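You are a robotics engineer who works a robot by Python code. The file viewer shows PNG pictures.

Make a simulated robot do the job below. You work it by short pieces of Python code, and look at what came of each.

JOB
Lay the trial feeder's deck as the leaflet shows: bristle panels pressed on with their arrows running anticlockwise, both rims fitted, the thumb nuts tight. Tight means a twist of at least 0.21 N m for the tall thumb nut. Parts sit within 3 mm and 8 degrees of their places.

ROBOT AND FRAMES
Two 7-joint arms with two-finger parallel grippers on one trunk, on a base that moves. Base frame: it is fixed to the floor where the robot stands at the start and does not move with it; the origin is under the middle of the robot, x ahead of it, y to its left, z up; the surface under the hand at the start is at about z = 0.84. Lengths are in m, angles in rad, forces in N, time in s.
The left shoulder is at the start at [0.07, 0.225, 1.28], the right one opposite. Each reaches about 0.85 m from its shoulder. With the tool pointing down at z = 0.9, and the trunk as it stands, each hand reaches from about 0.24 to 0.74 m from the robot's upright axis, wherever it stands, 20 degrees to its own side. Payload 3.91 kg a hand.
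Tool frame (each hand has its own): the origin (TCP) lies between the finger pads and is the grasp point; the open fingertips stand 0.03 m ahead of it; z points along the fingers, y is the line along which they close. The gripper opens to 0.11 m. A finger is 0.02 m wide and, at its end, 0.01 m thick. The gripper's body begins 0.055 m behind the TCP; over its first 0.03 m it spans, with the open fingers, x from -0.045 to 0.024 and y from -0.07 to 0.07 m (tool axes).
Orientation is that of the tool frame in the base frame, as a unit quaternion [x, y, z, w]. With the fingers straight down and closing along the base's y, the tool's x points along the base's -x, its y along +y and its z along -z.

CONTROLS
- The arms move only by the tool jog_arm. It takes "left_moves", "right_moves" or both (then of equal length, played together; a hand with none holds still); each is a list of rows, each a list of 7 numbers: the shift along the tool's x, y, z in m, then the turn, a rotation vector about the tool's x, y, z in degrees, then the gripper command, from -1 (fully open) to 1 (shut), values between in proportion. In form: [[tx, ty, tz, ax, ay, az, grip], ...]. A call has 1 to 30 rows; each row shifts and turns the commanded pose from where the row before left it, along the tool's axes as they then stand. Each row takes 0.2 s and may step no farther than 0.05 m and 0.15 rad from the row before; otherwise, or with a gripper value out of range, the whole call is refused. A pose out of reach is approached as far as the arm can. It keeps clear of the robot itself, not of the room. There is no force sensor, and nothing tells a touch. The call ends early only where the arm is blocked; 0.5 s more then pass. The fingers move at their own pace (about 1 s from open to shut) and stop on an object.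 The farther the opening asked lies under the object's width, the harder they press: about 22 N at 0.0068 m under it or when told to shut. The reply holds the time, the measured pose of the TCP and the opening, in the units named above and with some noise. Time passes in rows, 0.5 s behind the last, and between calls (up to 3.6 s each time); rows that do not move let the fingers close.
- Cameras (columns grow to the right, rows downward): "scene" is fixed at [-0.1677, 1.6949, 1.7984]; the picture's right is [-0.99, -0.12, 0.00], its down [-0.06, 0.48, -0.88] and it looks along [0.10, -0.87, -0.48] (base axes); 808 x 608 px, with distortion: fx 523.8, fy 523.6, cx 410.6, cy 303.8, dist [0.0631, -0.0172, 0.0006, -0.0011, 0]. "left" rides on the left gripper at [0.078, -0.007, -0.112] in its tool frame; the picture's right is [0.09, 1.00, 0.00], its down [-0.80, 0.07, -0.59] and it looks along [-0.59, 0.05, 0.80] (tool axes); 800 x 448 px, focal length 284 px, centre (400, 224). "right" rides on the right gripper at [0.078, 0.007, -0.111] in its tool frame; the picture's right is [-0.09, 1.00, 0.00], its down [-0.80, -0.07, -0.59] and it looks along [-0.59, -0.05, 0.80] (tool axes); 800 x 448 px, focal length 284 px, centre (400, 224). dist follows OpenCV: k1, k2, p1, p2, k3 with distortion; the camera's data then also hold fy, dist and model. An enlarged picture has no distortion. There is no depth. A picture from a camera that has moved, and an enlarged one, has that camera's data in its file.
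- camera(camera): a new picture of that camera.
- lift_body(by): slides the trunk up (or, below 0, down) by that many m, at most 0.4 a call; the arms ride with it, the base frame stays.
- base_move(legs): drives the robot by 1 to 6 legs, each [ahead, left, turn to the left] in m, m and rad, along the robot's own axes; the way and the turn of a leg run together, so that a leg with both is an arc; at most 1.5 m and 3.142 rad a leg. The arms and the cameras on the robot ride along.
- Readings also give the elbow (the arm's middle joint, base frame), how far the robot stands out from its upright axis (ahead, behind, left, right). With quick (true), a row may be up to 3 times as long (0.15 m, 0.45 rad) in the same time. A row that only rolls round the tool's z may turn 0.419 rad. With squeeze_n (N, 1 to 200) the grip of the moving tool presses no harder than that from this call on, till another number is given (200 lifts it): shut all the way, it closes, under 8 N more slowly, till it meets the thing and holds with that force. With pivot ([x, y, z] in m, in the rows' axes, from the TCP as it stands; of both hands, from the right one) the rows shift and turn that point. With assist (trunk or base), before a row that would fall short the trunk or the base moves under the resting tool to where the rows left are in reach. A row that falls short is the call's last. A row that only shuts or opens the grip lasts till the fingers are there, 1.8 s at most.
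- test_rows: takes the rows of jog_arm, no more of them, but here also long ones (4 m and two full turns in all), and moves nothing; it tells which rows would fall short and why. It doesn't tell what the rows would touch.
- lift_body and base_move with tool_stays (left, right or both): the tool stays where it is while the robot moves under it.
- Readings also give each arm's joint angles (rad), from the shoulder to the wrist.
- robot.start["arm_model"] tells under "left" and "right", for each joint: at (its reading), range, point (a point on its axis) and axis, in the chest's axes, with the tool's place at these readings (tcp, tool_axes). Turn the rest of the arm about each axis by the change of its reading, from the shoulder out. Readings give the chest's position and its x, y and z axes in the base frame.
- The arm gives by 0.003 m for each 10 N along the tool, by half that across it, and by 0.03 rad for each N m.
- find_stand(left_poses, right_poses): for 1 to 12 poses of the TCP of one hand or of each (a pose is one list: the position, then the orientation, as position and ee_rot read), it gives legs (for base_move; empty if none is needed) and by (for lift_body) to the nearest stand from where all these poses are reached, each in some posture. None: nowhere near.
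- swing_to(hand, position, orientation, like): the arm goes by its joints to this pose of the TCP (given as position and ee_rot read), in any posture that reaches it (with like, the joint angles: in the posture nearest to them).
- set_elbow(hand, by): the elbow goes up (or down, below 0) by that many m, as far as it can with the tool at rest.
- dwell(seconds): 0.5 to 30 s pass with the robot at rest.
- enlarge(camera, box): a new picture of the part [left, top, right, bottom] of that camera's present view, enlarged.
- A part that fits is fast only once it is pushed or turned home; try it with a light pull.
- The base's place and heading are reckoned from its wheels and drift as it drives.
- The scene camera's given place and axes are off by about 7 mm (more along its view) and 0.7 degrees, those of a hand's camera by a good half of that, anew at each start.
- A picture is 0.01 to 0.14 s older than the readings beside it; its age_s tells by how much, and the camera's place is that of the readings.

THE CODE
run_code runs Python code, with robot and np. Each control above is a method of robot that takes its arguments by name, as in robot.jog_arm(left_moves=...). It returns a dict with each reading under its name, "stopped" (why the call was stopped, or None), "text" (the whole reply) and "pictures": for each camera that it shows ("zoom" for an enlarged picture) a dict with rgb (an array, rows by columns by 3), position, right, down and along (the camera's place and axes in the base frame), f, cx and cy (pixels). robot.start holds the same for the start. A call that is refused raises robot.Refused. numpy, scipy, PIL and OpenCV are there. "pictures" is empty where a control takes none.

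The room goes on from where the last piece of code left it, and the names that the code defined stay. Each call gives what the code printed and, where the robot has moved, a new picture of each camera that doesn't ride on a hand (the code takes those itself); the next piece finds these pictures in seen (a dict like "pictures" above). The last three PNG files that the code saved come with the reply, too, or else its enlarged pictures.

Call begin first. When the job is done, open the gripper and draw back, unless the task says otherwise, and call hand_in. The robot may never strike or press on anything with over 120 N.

Request:
begin()

```text
The code runs in /workdir/runs/start0.
clock: 0.0
left_position: [0.3918, 0.4076, 1.1798]
left_ee_rot: [0.0, 1.0, 0.0, 0.0]
left_gripper_width: 0.1101
left_joint angles: [-0.056, 2.154, 0.236, 1.955, -1.473, 0.59, 2.073]
left_elbow: [0.1002, 0.4734, 1.4478]
right_position: [0.5028, -0.0292, 1.207]
right_ee_rot: [-0.001, 1.0, 0.0, 0.0]
right_gripper_width: 0.11
right_joint angles: [2.271, 0.187, -1.943, 1.435, -1.459, 0.702, 2.728]
right_elbow: [0.3024, -0.2643, 1.4654]
trunk travel left (down, up): [-0.775, 0.165]
robot x, y, heading: [-0.0009, -0.0039, 0.003]
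stands out: [0.553, 0.265, 0.559, 0.329]
chest position: [0.0078, 0.0062, 1.2813]
chest axes: [[1.0, -0.0001, -0.0062], [0.0001, 1.0, -0.0044], [0.0062, 0.0044, 1.0]]
at 0 s; pictures: scene
```

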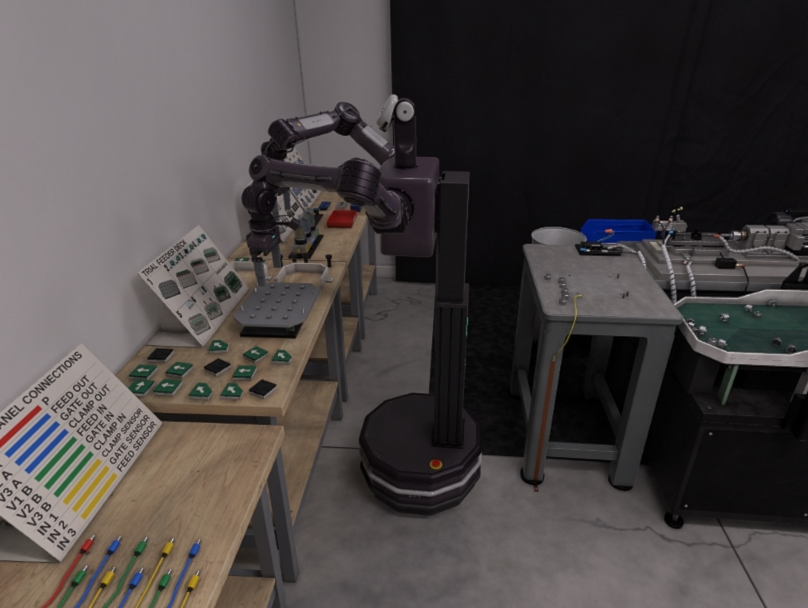

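```python
from PIL import Image
import cv2, json
print(robot.start.keys())
print(robot.start['arm_model'])
def save(p,name):
    Image.fromarray(p['rgb']).save(name)
r=robot.camera(camera='left'); L0=r['pictures']['left']; save(L0,'l.png'); print(r['text']); print({k:v for k,v in L0.items() if k!='rgb'})
r=robot.camera(camera='right'); R0=r['pictures']['right']; save(R0,'r.png')
r=robot.enlarge(camera='scene',box=[110,210,360,420]); Z=r['pictures']['zoom']; save(Z,'z.png'); print({k:v for k,v in Z.items() if k!='rgb'},Z['rgb'].shape)
```

```text
dict_keys(['stopped', 'text', 'clock', 'left_position', 'left_ee_rot', 'left_gripper_width', 'left_joint angles', 'left_elbow', 'right_position', 'right_ee_rot', 'right_gripper_width', 'right_joint angles', 'right_elbow', 'trunk travel left (down, up)', 'robot x, y, heading', 'stands out', 'chest position', 'chest axes', 'pictures', 'arm_model'])
{'left': {'at': [-0.05672, 2.15461, 0.23527, 1.95529, -1.47376, 0.59062, 2.07415], 'range': [[-1.15192, 2.96706], [-0.40143, 2.56563], [-2.56563, 2.56563], [0.03491, 2.51327], [-1.46608, 1.46608], [-2.00713, 2.00713], [-3.00197, 3.00197]], 'point': [[0.0621, 0.1494, 0.0009], [0.0621, 0.2194, 0.0012], [0.0646, 0.2943, 0.0511], [0.0901, 0.4664, 0.1704], [0.3542, 0.3579, 0.1607], [0.375, 0.395, 0.0989], [0.3757, 0.3955, 0.0439]], 'axis': [[0.0, -1.0, -0.0044], [0.9987, 0.0002, -0.0505], [-0.0278, -0.832, -0.5541], [0.1918, 0.5396, -0.8198], [-0.3937, -0.7228, -0.5679], [-0.8762, 0.482, -0.006], [-0.0117, -0.0089, 0.9999]], 'slides': [False, False, False, False, False, False, False], 'tcp': [0.3772, 0.3967, -0.091], 'tool_axes': [[-0.9999, -0.0005, -0.0117], [-0.0006, 1.0, 0.0089], [0.0117, 0.0089, -0.9999]]}, 'right': {'at': [2.26998, 0.18623, -1.94168, 1.43414, -1.45962, 0.70215, 2.72847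], 'range': [[-1.15192, 2.96706], [-0.40143, 2.56563], [-2.56563, 2.56563], [0.03491, 2.51327], [-1.46608, 1.46608], [-2.00713, 2.00713], [-3.00197, 3.00197]], 'point': [[0.0621, -0.1606, -0.0004], [0.0621, -0.2306, -0.0007], [0.1295, -0.2475, 0.0565], [0.2939, -0.2686, 0.1869], [0.4403, -0.0234, 0.1795], [0.4854, -0.0423, 0.1226], [0.486, -0.0419, 0.0676]], 'axis': [[0.0, -1.0, -0.0044], [0.6483, 0.0033, -0.7614], [0.7483, -0.188, 0.6362], [-0.553, 0.3529, 0.7547], [0.6913, -0.3111, 0.6521], [0.4008, 0.9161, 0.0122], [0.0125, 0.0078, -0.9999]], 'slides': [False, False, False, False, False, False, False], 'tcp': [0.4877, -0.0409, -0.0674], 'tool_axes': [[-0.9999, -0.0006, -0.0125], [-0.0007, 1.0, 0.0078], [0.0125, 0.0078, -0.9999]]}}
taken
{'position': array([0.3146, 0.3997, 1.2924]), 'right': array([-0.0885,  0.9961,  0.001 ]), 'down': array([0.8019, 0.0707, 0.5933]), 'along': array([ 0.5909,  0.0533, -0.805 ]), 'f': 283.7, 'cx': 400.0, 'cy': 224.0, 'age_s': 0.033}
{'position': array([-0.1677,  1.6949,  1.7984]), 'right': array([-0.9932, -0.1167,  0.    ]), 'down': array([-0.0563,  0.479 , -0.876 ]), 'along': array([ 0.1023, -0.87  , -0.4823]), 'f': 1524.1, 'cx': 905.9, 'cy': 272.4, 'age_s': 0.032} (609, 808, 3)
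at 0 s; pictures: l.png, r.png, z.png
```

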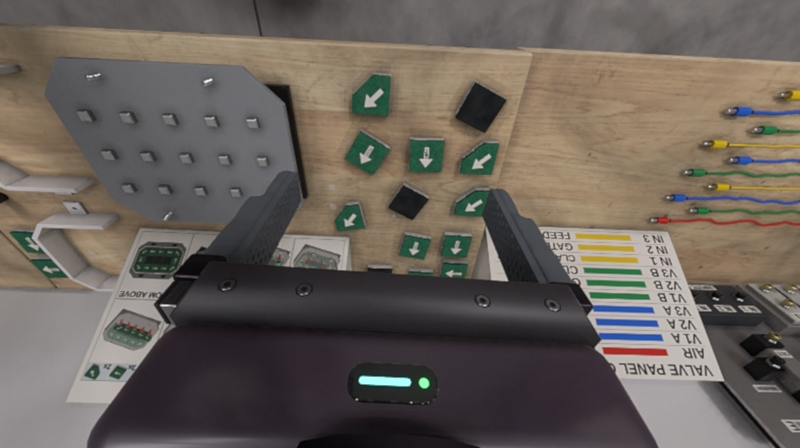

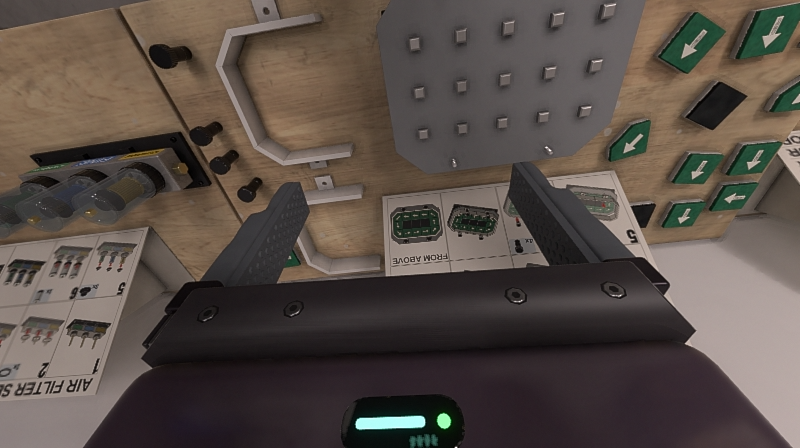

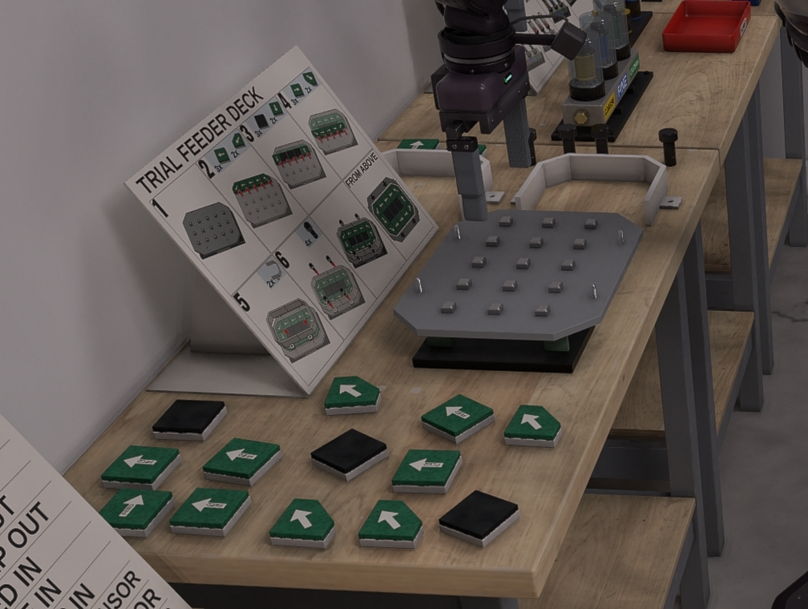

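```python
from scipy.spatial.transform import Rotation as Rot
import time
np.set_printoptions(precision=4,suppress=True,linewidth=160)
S=dict(robot.start)
G={'left':-1.0,'right':-1.0}
def upd(r):
    for k,v in r.items():
        if k not in('pictures','text','stopped'): S[k]=v
    if r.get('stopped'): print('STOPPED:',r['stopped'])
    return r
def pose(h): return np.array(S[h+'_position']),Rot.from_quat(S[h+'_ee_rot'])
def Rdown(yaw=0,pitch=0,roll=0):
    # yaw about base z (deg); pitch>0 swings fingers to point forward(+x before yaw)
    return Rot.from_euler('z',yaw,degrees=True)*Rot.from_euler('y',-pitch,degrees=True)*Rot.from_euler('x',roll,degrees=True)*Rot.from_quat([0,1,0,0])
def mkrows(p0,R0,p1,R1,g,step=0.045,astep=0.14):
    d=np.array(p1)-p0; rv=(R0.inv()*R1).as_rotvec()
    n=max(1,int(np.ceil(max(np.linalg.norm(d)/step,np.linalg.norm(rv)/astep))))
    rows=[];R=R0
    for i in range(n):
        t=R.inv().apply(d/n); rows.append([*map(float,t),*map(float,np.degrees(rv/n)),float(g)])
        R=R*Rot.from_rotvec(rv/n)
    return rows
def jog(h,rows,**kw):
    r=None
    for i in range(0,len(rows),30):
        r=upd(robot.jog_arm(**{h+'_moves':rows[i:i+30]},**kw))
        if r.get('stopped'): break
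    return r
def cam(c,name=None):
    p=robot.camera(camera=c)['pictures'][c]
    if name: save(p,name)
    return p
def zoom(c,box,name=None):
    p=robot.enlarge(camera=c,box=[int(b) for b in box])['pictures']['zoom']
    if name: save(p,name)
    return p
def ray(p,u,v):
    d=np.array(p['along'])+np.array(p['right'])*(u-p['cx'])/p['f']+np.array(p['down'])*(v-p['cy'])/p['f']
    return d/np.linalg.norm(d)
def onz(p,u,v,z):
    d=ray(p,u,v);o=np.array(p['position']);return o+d*(z-o[2])/d[2]
def proj(p,X):
    d=np.array(X)-np.array(p['position']);a=d@np.array(p['along'])
    return np.stack([p['cx']+p['f']*(d@np.array(p['right']))/a,p['cy']+p['f']*(d@np.array(p['down']))/a],-1)
for uv in [(415,44),(607,10),(422,133),(584,110)]: print(onz(R0,*uv,0.89))
for uv in [(383,197),(614,172)]: print(onz(R0,*uv,0.84))
for uv in [(372,95),(481,106),(455,270)]: print(onz(L0,*uv,0.85))
p,R=pose('right')
rows=mkrows(p,R,[0.52,0.05,1.2],Rdown(0,35),-1)
print(robot.test_rows(right_moves=rows)['text'])
```

```text
[ 0.4563 -0.0093  0.89  ]
[0.4422 0.2231 0.89  ]
[ 0.5715 -0.0052  0.89  ]
[0.5587 0.2296 0.89  ]
[ 0.708  -0.0845  0.84  ]
[0.6923 0.3468 0.84  ]
[0.4113 0.3679 0.85  ]
[0.4123 0.5294 0.85  ]
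[0.754  0.5607 0.85  ]
right hand would fall short: row 4, 5 (row 4: joint 5, 7 at its end (1 is at the shoulder); short by 0.004 m and 0.035 rad; another posture of the arm reaches the last pose; with assist the robot looks for a place from which the rows are in reach)
at 0 s; pictures: scene
```

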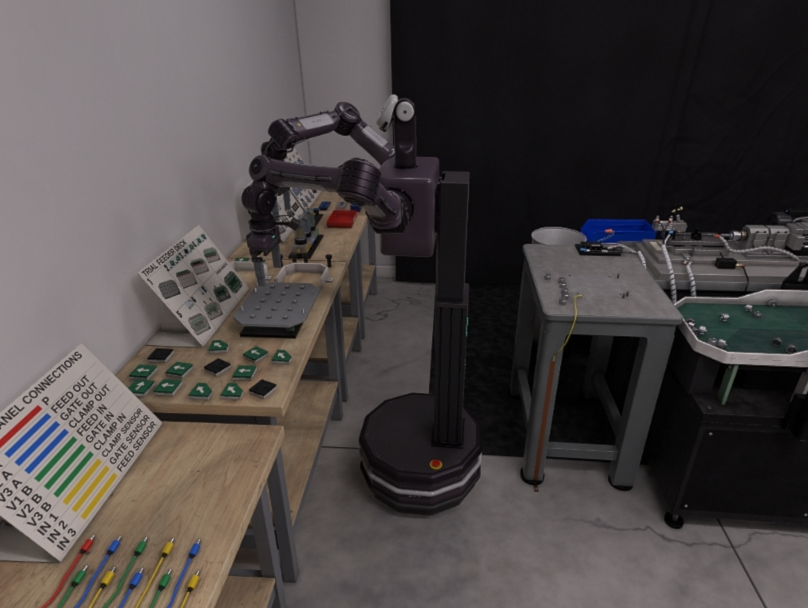

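```python
from scipy.optimize import least_squares
AM=robot.start['arm_model']
def fk_chest(h,q,pts=False):
    m=AM[h];Rm=np.eye(3);t=np.zeros(3);P=[]
    for i in range(7):
        a=np.array(m['axis'][i]);a=a/np.linalg.norm(a);c=np.array(m['point'][i])
        P.append(Rm@c+t)
        Ri=Rot.from_rotvec(a*(q[i]-m['at'][i])).as_matrix()
        t=Rm@(c-Ri@c)+t;Rm=Rm@Ri
    p=Rm@np.array(m['tcp'])+t;R=Rm@np.array(m['tool_axes']).T
    return (p,R,np.array(P)) if pts else (p,R)
def fk(h,q,pts=False,cp=None):
    C=np.array(S['chest axes']).T;c=np.array(S['chest position']) if cp is None else np.array(cp)
    p,R,P=fk_chest(h,q,True)
    return (C@p+c,Rot.from_matrix(C@R),P@C.T+c) if pts else (C@p+c,Rot.from_matrix(C@R))
for h in('left','right'):
    p,R=fk(h,S[h+'_joint angles']);print(p,R.as_quat(),S[h+'_position'])
def ik(h,p,R,q0,cp=None,w=0.01):
    rg=np.array(AM[h]['range']);mid=rg.mean(1);hw=(rg[:,1]-rg[:,0])/2
    def f(q):
        pp,RR=fk(h,q,cp=cp)
        return np.r_[(pp-p)*10,(RR*R.inv()).as_rotvec()*3,w*((q-mid)/hw)**3]
    s=least_squares(f,np.clip(q0,rg[:,0]+1e-3,rg[:,1]-1e-3),bounds=(rg[:,0],rg[:,1]),max_nfev=80)
    q=s.x;return q,np.linalg.norm(s.fun[:6]),np.min(np.minimum(q-rg[:,0],rg[:,1]-q))
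def iks(h,p,R,n=12,cp=None):
    rg=np.array(AM[h]['range']);out=[];rs=np.random.RandomState(0)
    for i in range(n):
        q0=np.array(S[h+'_joint angles']) if i==0 else rs.uniform(rg[:,0],rg[:,1])
        q,e,m=ik(h,np.array(p),R,q0,cp)
        if e<0.01 and not any(np.abs(q-o[0]).max()<0.3 for o in out): out.append((q,m,fk(h,q,True,cp)[2][3]))
    return out
t=time.time()
for h,p,R in [('right',[0.52,0.05,1.2],Rdown(0,35)),('right',[0.5,0.1,0.92],Rdown(0,0)),('left',[0.5,0.1,0.92],Rdown(0,0)),('left',[0.5,0.45,0.86],Rdown(0,0)),('left',[0.5,0.15,1.15],Rdown(0,35))]:
    print(h,p)
    for o in iks(h,p,R): print('  ',o)
print(time.time()-t)
```

```text
[0.3849 0.4024 1.1866] [0.0006 1.     0.002  0.0039] [0.3918, 0.4076, 1.1798]
[ 0.4953 -0.0356  1.2111] [-0.0003  1.      0.0014  0.0035] [0.5028, -0.0292, 1.207]
right [0.52, 0.05, 1.2]
   (array([ 2.4961, -0.0287, -2.096 ,  1.7166, -1.0008,  0.2376, -2.9825]), np.float64(0.019475342383299843), array([ 0.258 , -0.1985,  1.5142]))
right [0.5, 0.1, 0.92]
   (array([ 1.5046, -0.229 , -1.8694,  0.9104, -1.3055,  0.1207,  2.7358]), np.float64(0.16056655390975005), array([ 0.3566, -0.1377,  1.2562]))
   (array([ 1.8583, -0.3891, -2.4855,  1.1468, -0.6594,  0.6171, -3.002 ]), np.float64(2.8250562236209475e-06), array([ 0.3361, -0.0993,  1.3433]))
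   (array([ 0.5217, -0.3288, -0.6588,  1.1982,  0.3519, -1.8159,  0.379 ]), np.float64(0.0725848248319334), array([ 0.223 , -0.116 ,  1.0464]))
left [0.5, 0.1, 0.92]
   (array([ 0.3202,  0.0059, -0.416 ,  1.635 ,  0.3652, -1.9501,  0.0542]), np.float64(0.05703356337419829), array([0.1818, 0.2193, 1.0021]))
left [0.5, 0.45, 0.86]
   (array([ 0.33  ,  0.1912,  0.3698,  1.3599,  0.2983, -1.7436, -0.7054]), np.float64(0.26353565839575976), array([0.1826, 0.2898, 1.0098]))
left [0.5, 0.15, 1.15]
   (array([-0.7619,  2.4528,  0.9993,  2.1716, -1.1158, -0.1152,  2.9825]), np.float64(0.019466332858405266), array([0.245 , 0.4033, 1.4491]))
   (array([ 0.4277,  0.165 , -0.3479,  2.2277,  0.2135, -2.0071,  0.1794]), np.float64(5.559996907322784e-13), array([0.2103, 0.2682, 1.0186]))
   (array([ 2.2175,  0.7526, -1.9547,  2.1564, -1.2534, -0.1733,  2.9418]), np.float64(0.06018522822827377), array([0.2594, 0.4171, 1.4148]))
4.339111804962158
at 0 s; pictures: none, as the robot has not moved
```

```python
p,R=pose('right')
for tp,tR in [([0.6,0.08,1.2],Rdown(0,25)),([0.6,0.05,1.2],Rdown(15,25)),([0.6,0.08,1.15],Rdown(10,30)),([0.62,0.1,1.15],Rdown(5,25))]:
    print(tp,robot.test_rows(right_moves=mkrows(p,R,tp,tR,-1))['text'])
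```

```text
[0.6, 0.08, 1.2] every row is in reach
[0.6, 0.05, 1.2] every row is in reach
[0.6, 0.08, 1.15] every row is in reach
[0.62, 0.1, 1.15] every row is in reach
at 0 s; pictures: scene
```

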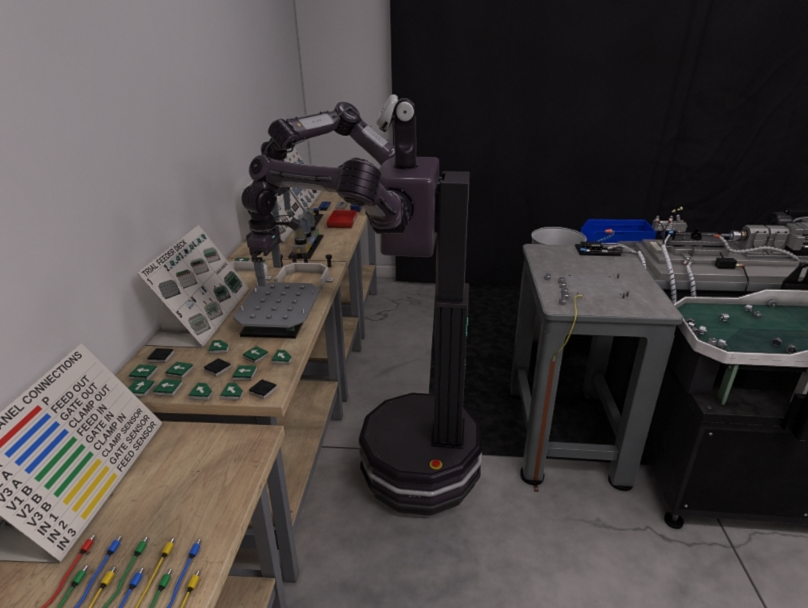

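```python
def go(h,p1,R1=None,g=None,step=0.045,astep=0.14,**kw):
    p,R=pose(h)
    if R1 is None: R1=R
    if g is not None: G[h]=g
    r=jog(h,mkrows(p,R,p1,R1,G[h],step,astep),**kw)
    p,R=pose(h);e=np.array(p1)-p;ea=np.degrees((R1*R.inv()).as_rotvec())
    if np.linalg.norm(e)>0.003 or np.linalg.norm(ea)>1.5: print('go err',h,e,ea,r['text'][:300])
    return r
r=go('right',[0.62,0.1,1.17],Rdown(5,28));print(r['text'])
P=cam('right','r.png')
```

```text
clock: 1.4
left_position: [0.3912, 0.4061, 1.1817]
left_ee_rot: [0.0, 1.0, 0.0, -0.001]
left_gripper_width: 0.1101
left_joint angles: [-0.056, 2.154, 0.236, 1.958, -1.473, 0.59, 2.077]
left_elbow: [0.1011, 0.4735, 1.447]
right_position: [0.6195, 0.0986, 1.172]
right_ee_rot: [-0.041, 0.97, 0.01, 0.241]
right_gripper_width: 0.11
right_joint angles: [2.1, -0.166, -1.972, 1.072, -1.18, 0.236, 2.775]
right_elbow: [0.3252, -0.1562, 1.4218]
right joints allow a turn about the tool's z of: [0.349, -1.571]
trunk travel left (down, up): [-0.775, 0.165]
robot x, y, heading: [-0.0009, -0.004, 0.003]
stands out: [0.648, 0.265, 0.559, 0.283]
chest position: [0.0074, 0.0049, 1.2811]
chest axes: [[1.0, -0.0003, -0.006], [0.0002, 1.0, -0.0045], [0.006, 0.0045, 1.0]]
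at 1 s; pictures: scene, r.png
```

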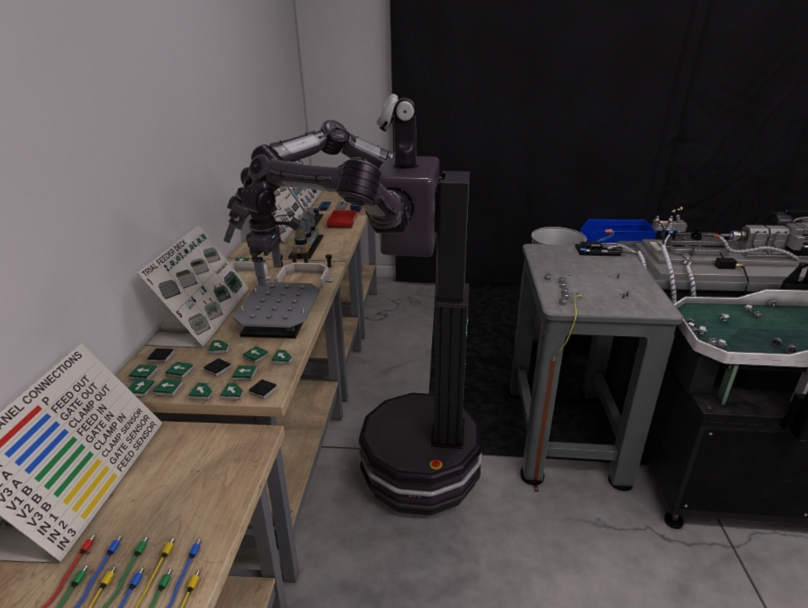

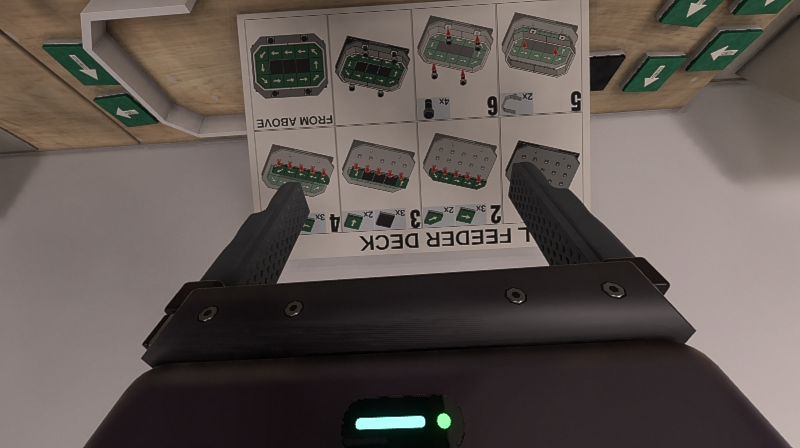

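```python
def saver(p,name): Image.fromarray(p['rgb'][::-1,::-1]).save(name)
saver(zoom('right',[235,5,425,135]),'a.png')
saver(zoom('right',[410,0,600,130]),'b.png')
saver(zoom('right',[330,120,520,245]),'c.png')
```

```text
at 1 s; pictures: a.png, b.png, c.png
```

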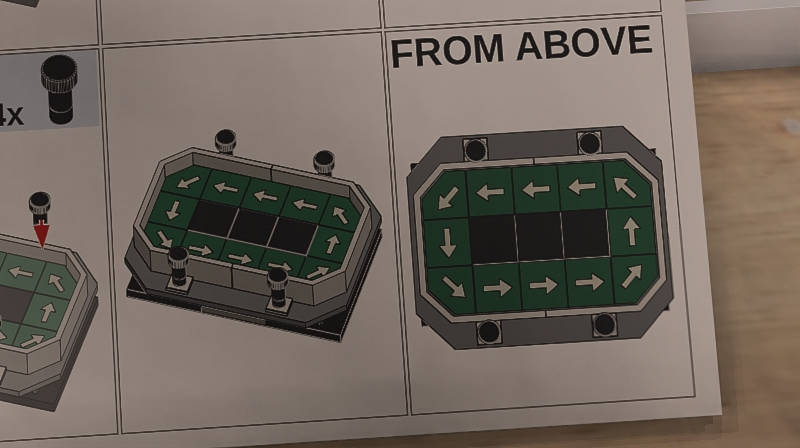

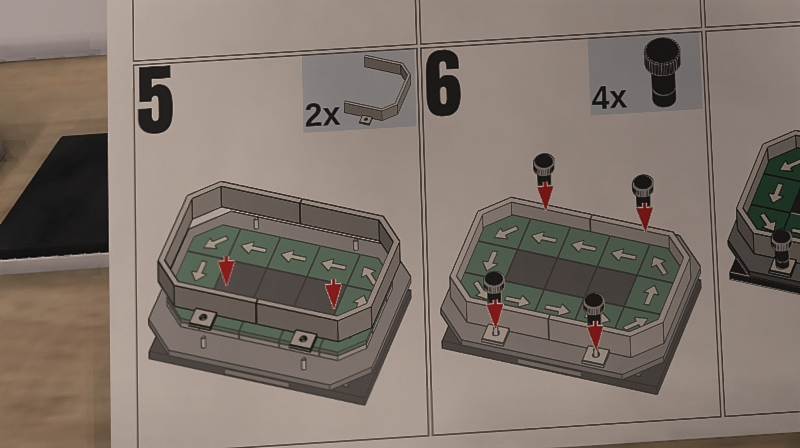

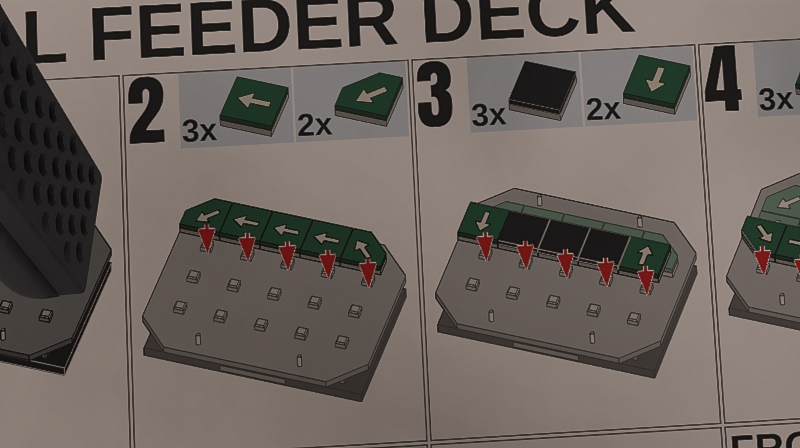

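```python
r=go('right',[0.66,0.1,1.2],Rdown(5,38))
P=cam('right','r.png')
saver(zoom('right',[240,20,430,180]),'a.png')
saver(zoom('right',[410,20,600,180]),'b.png')
```

```text
at 3 s; pictures: scene, r.png, a.png, b.png
```

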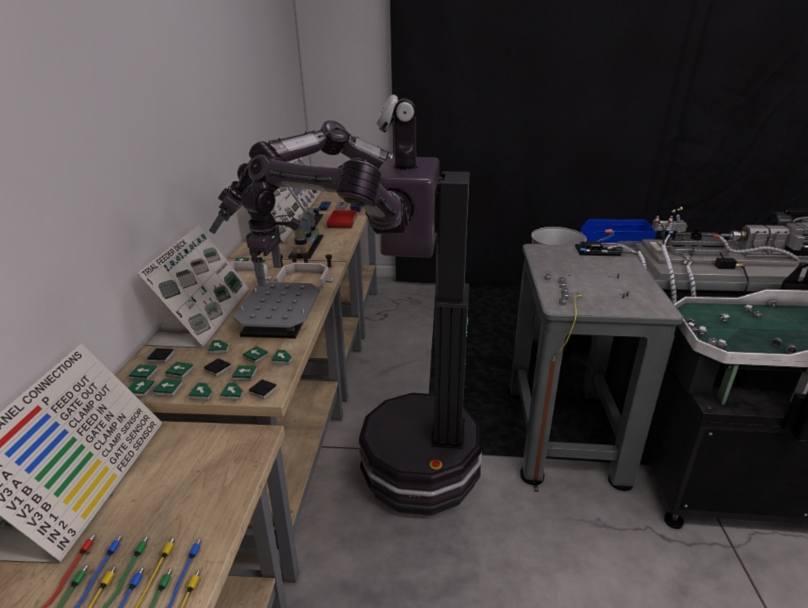

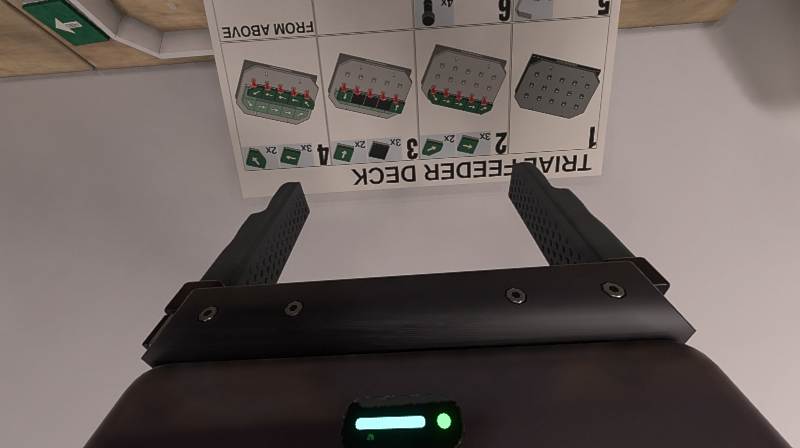

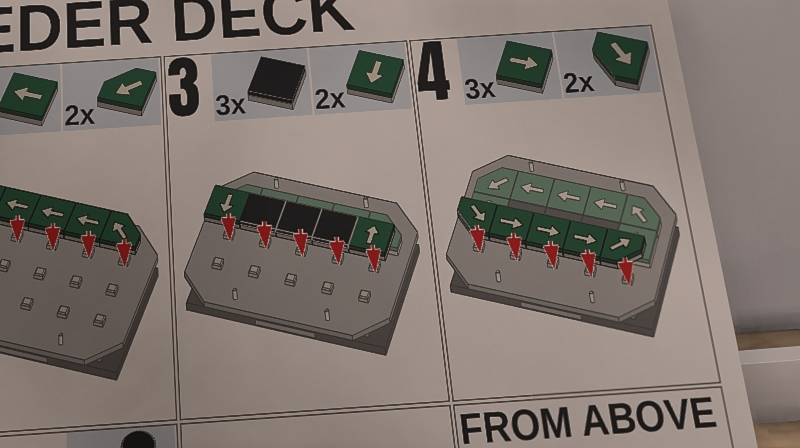

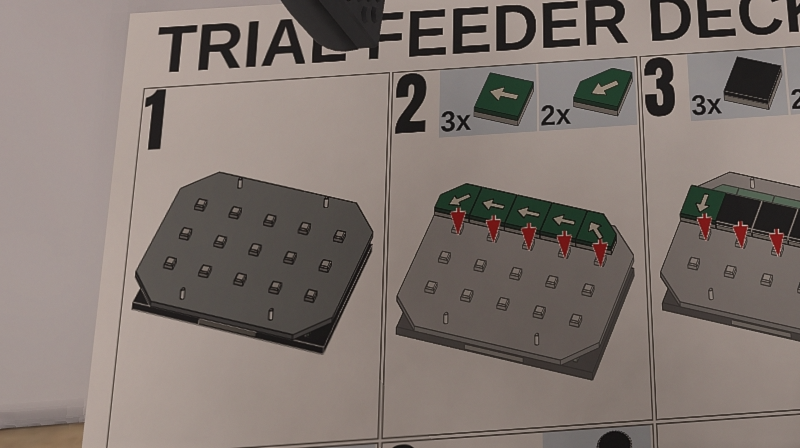

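```python
VIEWS={}
def view(h,key,name=None):
    p=cam(h,name); p['tcp']=np.array(S[h+'_position']);p['rot']=np.array(S[h+'_ee_rot']);p['hand']=h; VIEWS[key]=p; return p
r=go('right',[0.52,0.1,1.08],Rdown(0,0));print(S['right_joint angles'])
view('right','d1','a.png')
r=go('right',[0.55,-0.2,1.1],Rdown(0,0));print(S['right_joint angles'])
view('right','d2','b.png')
r=go('right',[0.68,-0.22,1.12],Rdown(0,5));print(S['right_joint angles'])
view('right','d3','c.png')
```

```text
[1.957, -0.215, -1.962, 1.061, -1.333, 0.552, 2.836]
go err right [ 0.0037 -0.0002  0.0031] [ 0.     -0.2292  0.3438] clock: 6.5
left_position: [0.3926, 0.4091, 1.1802]
left_ee_rot: [0.0, 1.0, -0.001, -0.001]
left_gripper_width: 0.1101
left_joint angles: [-0.056, 2.152, 0.23, 1.953, -1.473, 0.588, 2.07]
left_elbow: [0.0983, 0.4728, 1.447]
right_position: [0.5463, -0.1998, 1.0969]
right_ee_rot: [0.003, 1.0, 0.0, -0.
[2.145, 0.541, -2.192, 1.529, -1.288, 0.497, 2.482]
go err right [-0.0023  0.0006 -0.0033] [-0.3385 -0.2997 -0.1295] clock: 7.9
left_position: [0.3917, 0.4066, 1.1807]
left_ee_rot: [0.0, 1.0, 0.0, 0.0]
left_gripper_width: 0.1101
left_joint angles: [-0.052, 2.15, 0.23, 1.958, -1.475, 0.588, 2.073]
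left_elbow: [0.0975, 0.4759, 1.4482]
right_position: [0.6823, -0.2206, 1.1233]
right_ee_rot: [-0.001, 0.999, 0.003, 0.0
[1.97, 0.141, -2.429, 0.688, -1.26, 0.824, 2.112]
at 8 s; pictures: scene, a.png, b.png, c.png
```

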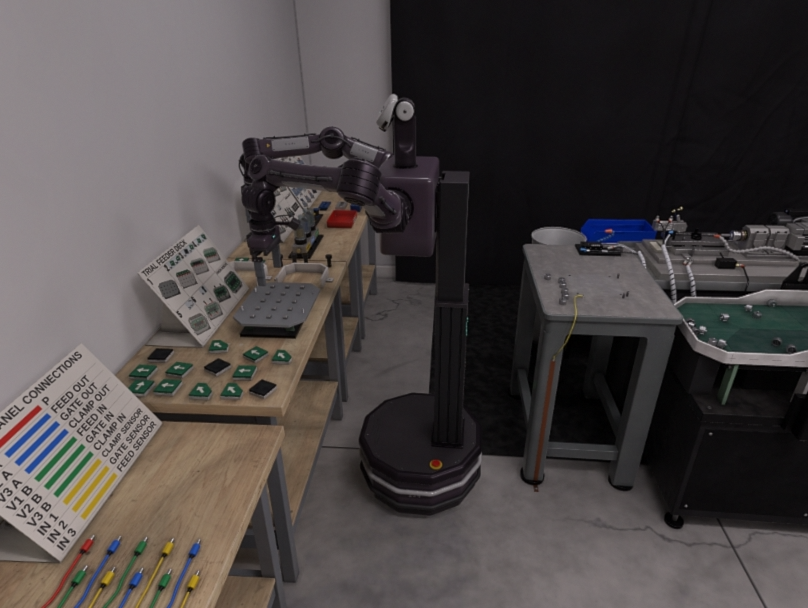

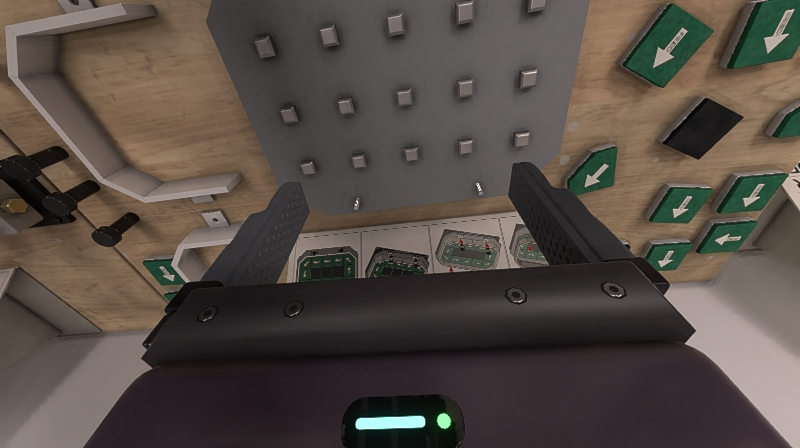

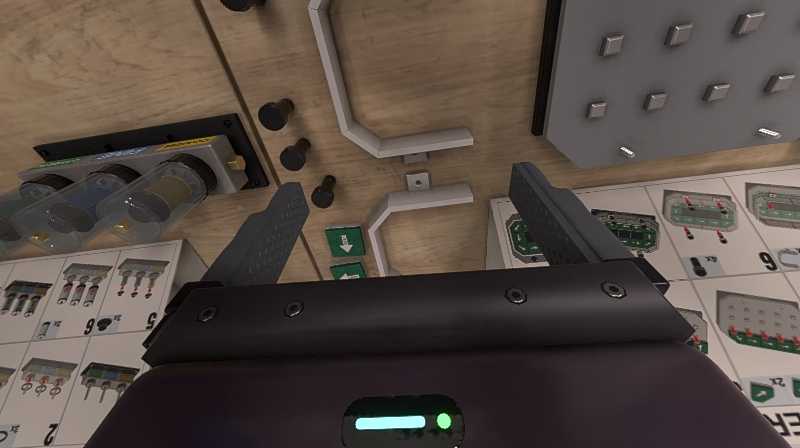

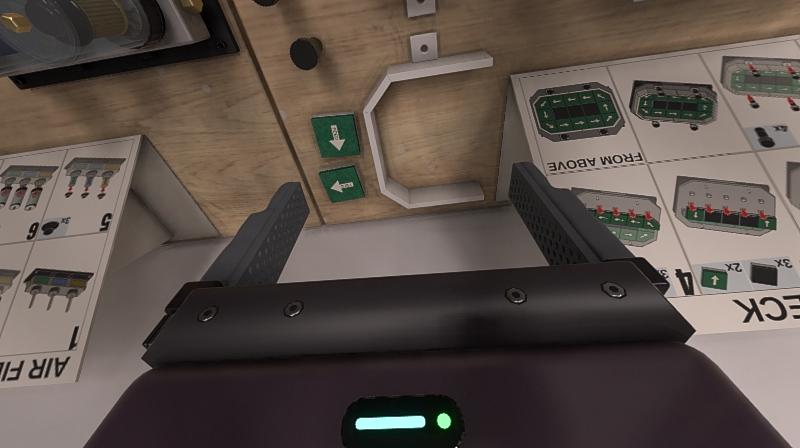

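```python
for i in range(5):
    r=upd(robot.dwell(seconds=0.5));print(S['right_position'],S['right_ee_rot'],S['left_position'],S['chest position'],S['robot x, y, heading'])
p=view('right','d3');print(p['position'],p['right'],p['down'],p['along'],p['f'])
saver(zoom('right',[280,20,520,220]),'a.png')
z=zoom('scene',[230,240,350,345],'b.png')
z=zoom('scene',[220,330,500,560],'c.png')
```

```text
[0.683, -0.2191, 1.1213] [-0.002, 0.999, 0.003, 0.041] [0.3921, 0.4075, 1.1819] [0.0094, 0.0046, 1.2799] [-0.0009, -0.0039, 0.003]
[0.683, -0.2191, 1.1213] [-0.001, 0.999, 0.003, 0.041] [0.3921, 0.4076, 1.1819] [0.0095, 0.0046, 1.2799] [-0.0009, -0.0039, 0.003]
[0.683, -0.219, 1.1213] [-0.001, 0.999, 0.003, 0.041] [0.3921, 0.4076, 1.1819] [0.0095, 0.0046, 1.2799] [-0.0009, -0.0039, 0.003]
[0.683, -0.219, 1.1212] [-0.001, 0.999, 0.003, 0.041] [0.3921, 0.4076, 1.1819] [0.0095, 0.0046, 1.2799] [-0.0009, -0.0039, 0.003]
[0.683, -0.219, 1.1213] [-0.001, 0.999, 0.003, 0.041] [0.3921, 0.4076, 1.1819] [0.0095, 0.0046, 1.2799] [-0.0009, -0.0039, 0.003]
[ 0.5946 -0.2144  1.2257] [0.0843 0.9963 0.0129] [ 0.7502 -0.072   0.6574] [ 0.6559 -0.0456 -0.7534] 283.7
at 10 s; pictures: scene, a.png, b.png, c.png
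```

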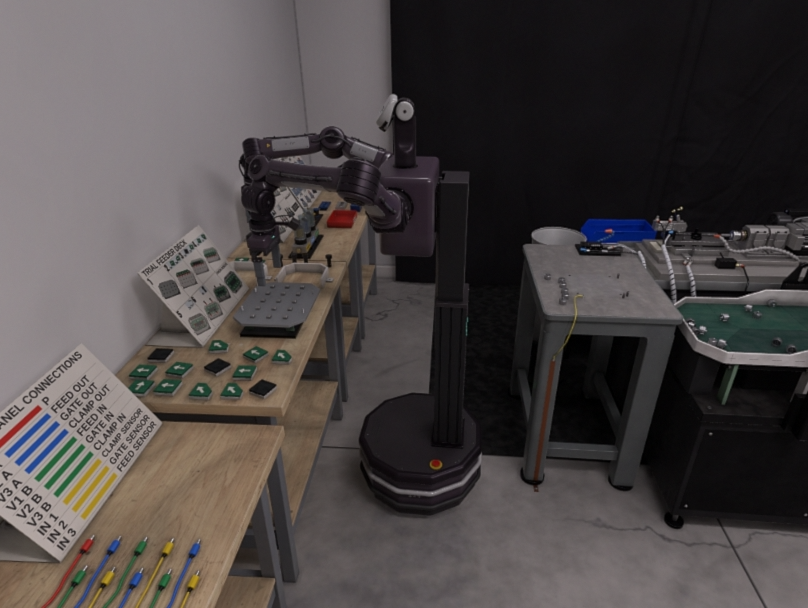

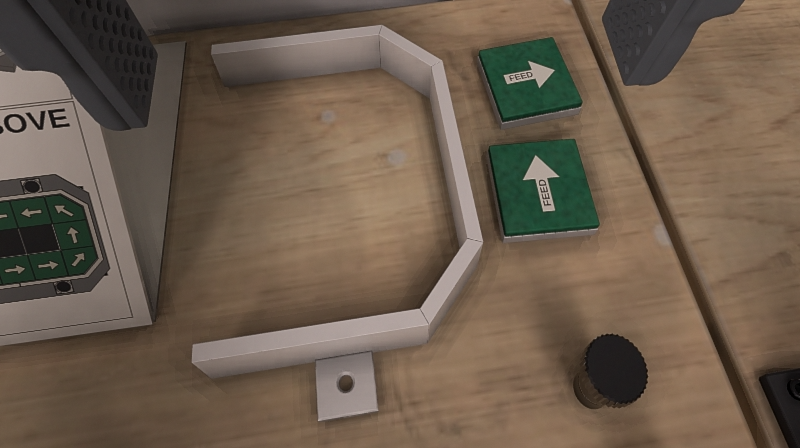

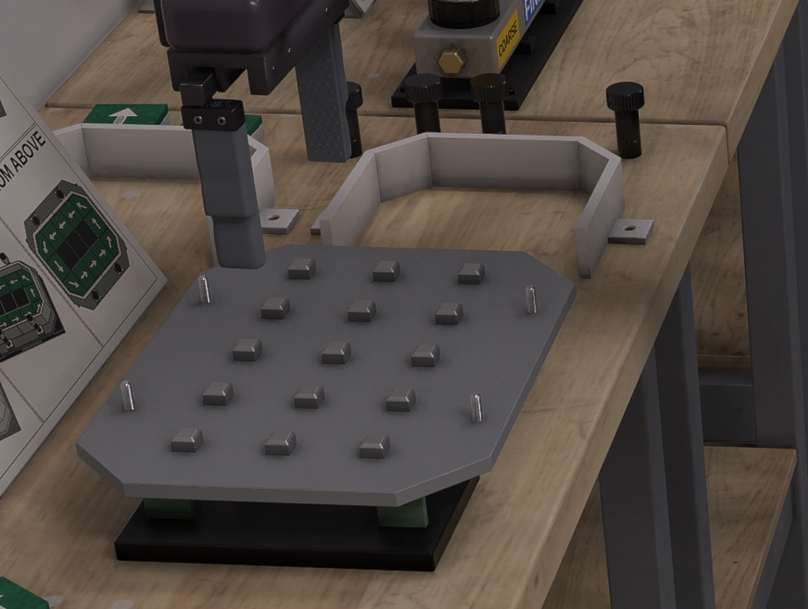

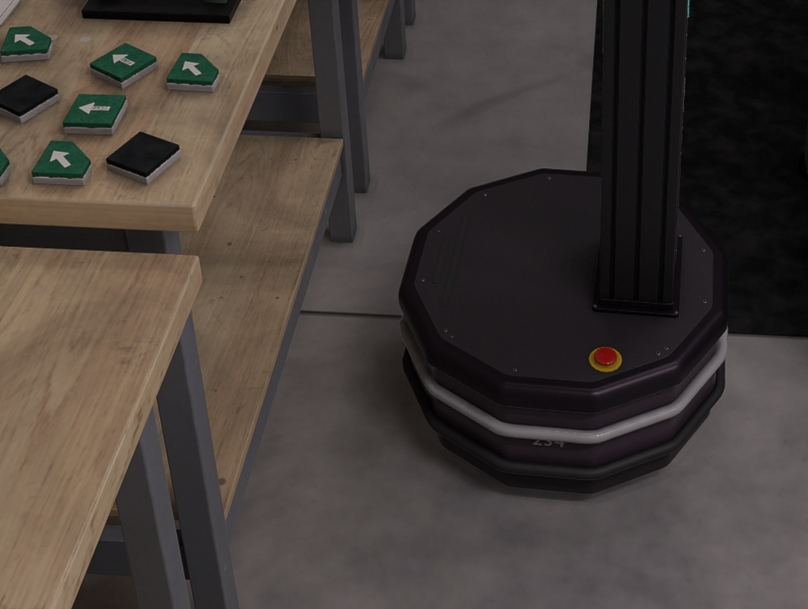

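```python
def settle(t=0.5): return upd(robot.dwell(seconds=t))
def go(h,p1,R1=None,g=None,step=0.045,astep=0.14,st=True,**kw):
    p,R=pose(h)
    if R1 is None: R1=R
    if g is not None: G[h]=g
    r=jog(h,mkrows(p,R,p1,R1,G[h],step,astep),**kw)
    if st: settle()
    p,R=pose(h);e=np.array(p1)-p;ea=np.degrees((R1*R.inv()).as_rotvec())
    if np.linalg.norm(e)>0.006 or np.linalg.norm(ea)>1.5: print('go err',h,e,ea,S[h+'_joint angles'])
    return r
t=time.time()
go('right',[0.47,0.05,1.06],Rdown(10,0));view('right','c0','a.png');print(S['right_joint angles'])
go('right',[0.5,0.05,1.06],Rdown(50,0));view('right','c1');print(S['right_joint angles'])
go('right',[0.52,0.04,1.06],Rdown(90,0));view('right','c2','b.png');print(S['right_joint angles'])
go('right',[0.55,0.06,1.06],Rdown(135,0));view('right','c3');print(S['right_joint angles'])
go('right',[0.55,0.1,1.06],Rdown(180,0));view('right','c4','c.png');print(S['right_joint angles'])
print(time.time()-t)
```

```text
[1.965, 0.04, -1.913, 1.515, -1.264, 0.403, 2.866]
[2.058, -0.035, -2.084, 1.412, -1.115, 0.553, 2.154]
[2.133, -0.084, -2.238, 1.393, -0.949, 0.656, 1.496]
[2.042, -0.183, -2.239, 1.134, -1.037, 0.731, 0.576]
[2.026, -0.325, -2.288, 1.002, -1.012, 0.803, -0.162]
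9.87394905090332
at 22 s; pictures: scene, a.png, b.png, c.png
```

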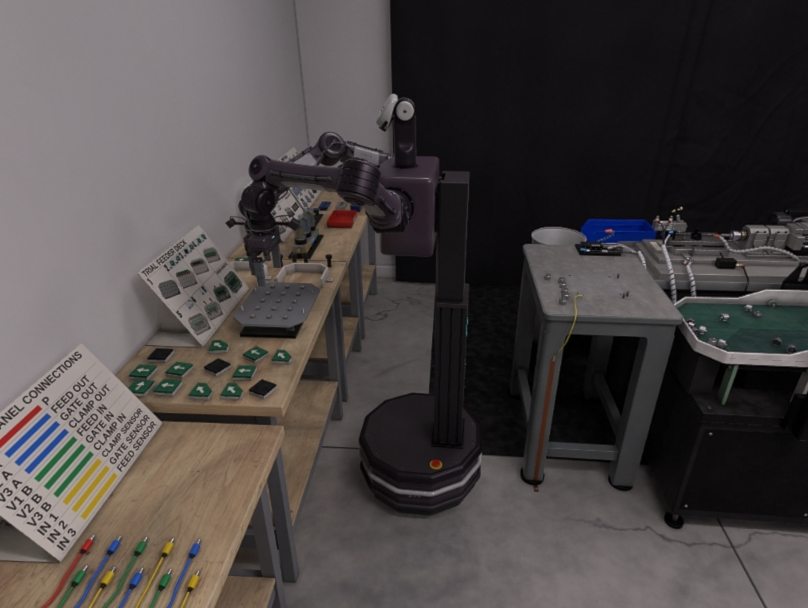

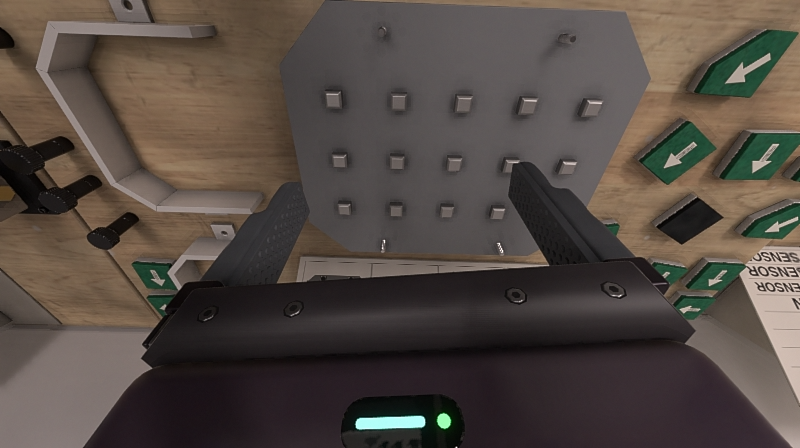

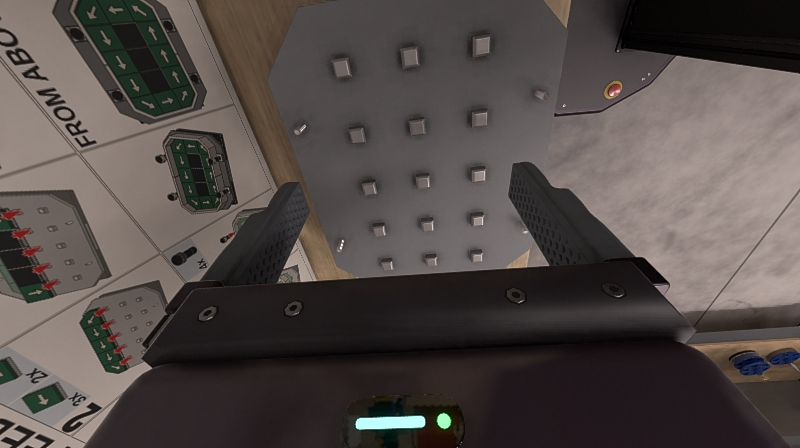

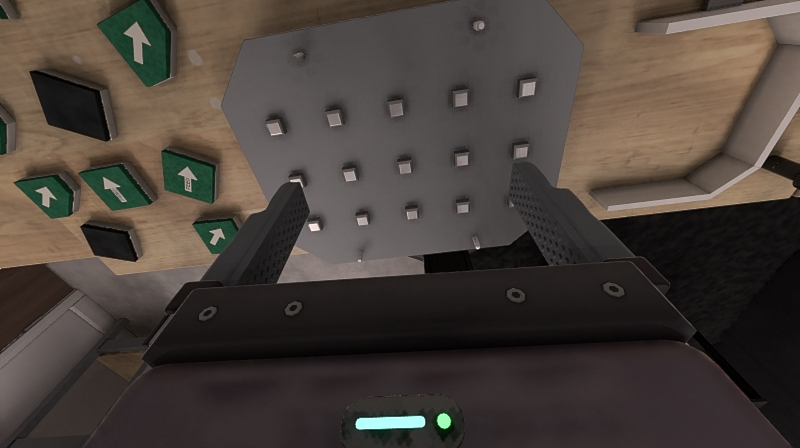

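```python
def tri(obs):
    A=np.zeros((3,3));b=np.zeros(3)
    for p,u,v in obs:
        d=ray(p,u,v);M=np.eye(3)-np.outer(d,d);A+=M;b+=M@np.array(p['position'])
    X=np.linalg.solve(A,b)
    return X,[np.round(proj(p,X)-[u,v],1) for p,u,v in obs]
V=VIEWS
print(tri([(V['c0'],333,99),(V['c2'],483,44),(V['d1'],263,45)]))
print(tri([(V['c0'],454,163),(V['c2'],422,181),(V['c4'],404,166),(V['d1'],403,97)]))
print(tri([(V['c0'],344,209),(V['c2'],342,66),(V['c4'],528,87),(V['d1'],307,167)]))
def ortho(p,z,c,size,res=0.0005,yaw=0):
    # top view as seen from robot: up=+x, left=+y. c centre (x,y), size (w along y,h along x)
    W=int(round(size[0]/res));H=int(round(size[1]/res))
    jj,ii=np.meshgrid(np.arange(W),np.arange(H))
    a=-(ii-(H-1)/2)*res;b=-(jj-(W-1)/2)*res
    cs,sn=np.cos(np.radians(yaw)),np.sin(np.radians(yaw))
    X=np.stack([c[0]+cs*a-sn*b,c[1]+sn*a+cs*b,np.full(a.shape,z)],-1)
    uv=(proj(p,X)-PIXOFF).astype(np.float32)
    return cv2.remap(p['rgb'],uv[...,0],uv[...,1],cv2.INTER_CUBIC)
PIXOFF=0.5
ims=[ortho(V[k],0.895,(0.515,0.11),(0.36,0.28),0.0007) for k in('c0','c2','c4','d1')]
Image.fromarray(np.vstack([np.hstack(ims[:2]),np.hstack(ims[2:])])).save('a.png')
z=zoom('right',[330,70,470,190],'b.png');print({k:v for k,v in z.items() if k!='rgb'},z['rgb'].shape)
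```

```text
(array([ 0.4529, -0.0128,  0.9073]), [array([-1.7, -2.1]), array([-3.5,  4.1]), array([-1.9, -1. ])])
(array([0.5047, 0.1021, 0.9059]), [array([-3.2, -0.2]), array([-1.8,  0.1]), array([-4.2,  2.1]), array([-1.5, -0.8])])
(array([ 0.5676, -0.0085,  0.9069]), [array([-2.9, -1.3]), array([-3.5,  1.6]), array([-6.3,  2.7]), array([-2. ,  0.7])])
{'position': array([0.6283, 0.0912, 1.17  ]), 'right': array([-0.0929, -0.9957,  0.0033]), 'down': array([-0.8021,  0.0768,  0.5923]), 'along': array([-0.59  ,  0.0524, -0.8057]), 'f': 1059.3, 'cx': 400.0, 'cy': 574.9, 'age_s': 0.029} (448, 800, 3)
at 22 s; pictures: a.png, b.png
```

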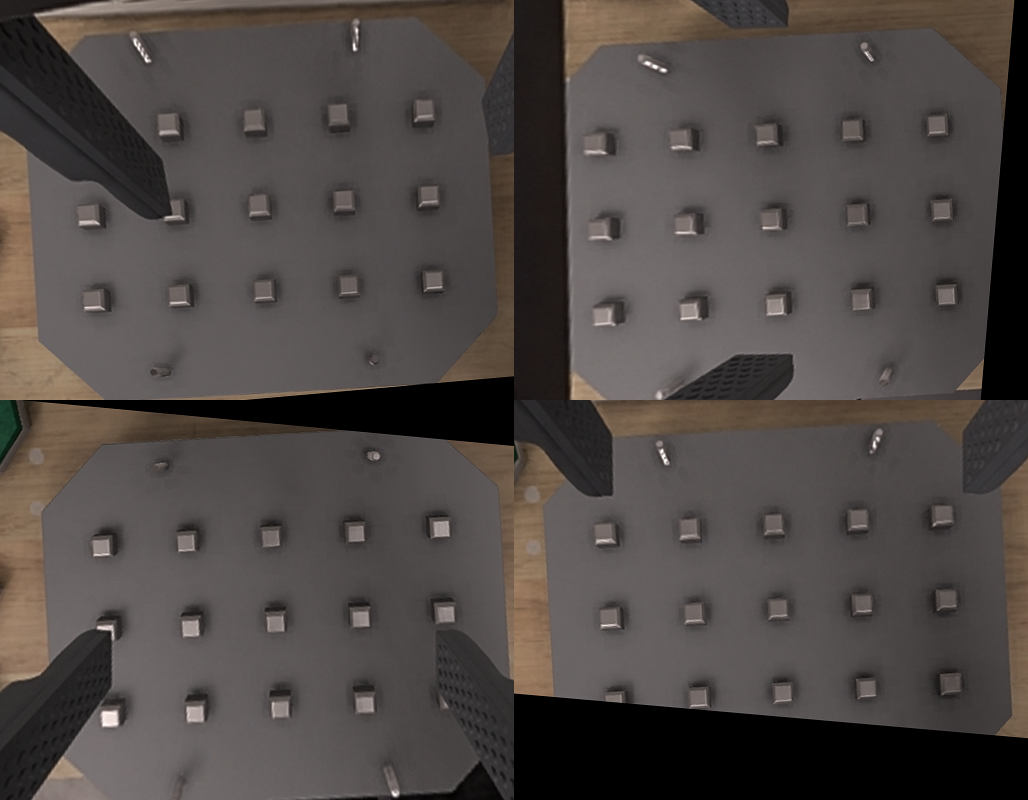

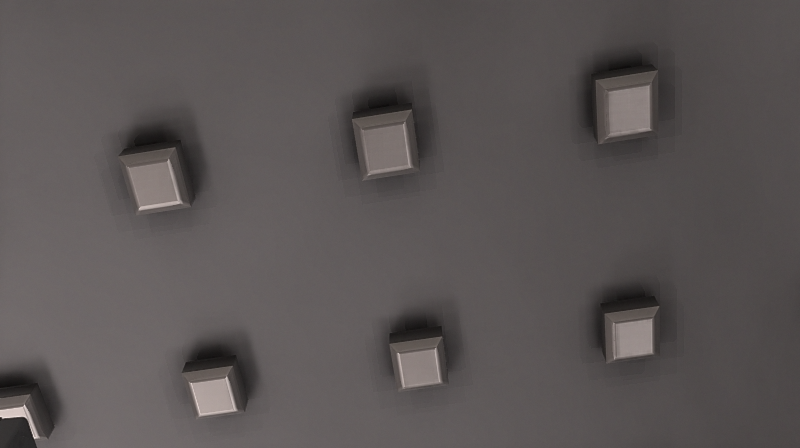

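```python
for k,(tp,tR) in enumerate([([0.58,0.0,1.1],Rdown(180,-20)),([0.5,-0.05,1.1],Rdown(180,15)),([0.55,-0.1,1.08],Rdown(225,0)),([0.55,-0.1,1.08],Rdown(270,0)),([0.55,-0.1,1.08],Rdown(180,0)),([0.52,-0.15,1.08],Rdown(90,0)),([0.52,-0.05,1.1],Rdown(90,-25)),([0.55,-0.05,1.1],Rdown(45,0)),([0.55,-0.1,1.1],Rdown(10,20)),([0.55,-0.1,1.1],Rdown(10,-20)),([0.48,-0.15,1.08],Rdown(0,0))]):
    p,R=pose('right')
    tx=robot.test_rows(right_moves=mkrows(p,R,tp,tR,-1))['text']
    if 'every row' not in tx: print(k,tx);continue
    go('right',tp,tR);view('right','e%d'%k);print(k,S['right_joint angles'])
ks=[k for k in VIEWS if k[0]=='e']
ims=[cv2.resize(VIEWS[k]['rgb'],(533,299)) for k in ks]
while len(ims)%3: ims.append(np.zeros_like(ims[0]))
Image.fromarray(np.vstack([np.hstack(ims[i:i+3]) for i in range(0,len(ims),3)])).save('a.png')
```

```text
0 [2.173, 0.086, -2.169, 1.513, -1.0, 0.278, -0.136]
1 [2.149, 0.105, -2.232, 1.375, -1.229, 0.911, -0.428]
2 [2.142, 0.274, -2.243, 1.485, -1.112, 0.593, -1.19]
3 [2.14, 0.279, -2.234, 1.496, -1.115, 0.569, -1.983]
4 [2.032, 0.321, -2.066, 1.443, -1.286, 0.466, -0.485]
5 [2.087, 0.518, -2.086, 1.644, -1.29, 0.422, 1.068]
6 [2.22, -0.237, -2.367, 1.299, -1.361, 0.764, 1.192]
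7 [2.103, 0.173, -2.122, 1.386, -1.225, 0.588, 1.958]
8 [2.103, 0.527, -2.016, 1.787, -1.138, 0.105, 2.655]
9 [2.047, -0.098, -2.515, 0.944, -1.471, 1.168, 2.059]
10 [2.149, 0.588, -2.117, 1.841, -1.239, 0.394, 2.756]
at 48 s; pictures: scene, a.png
```

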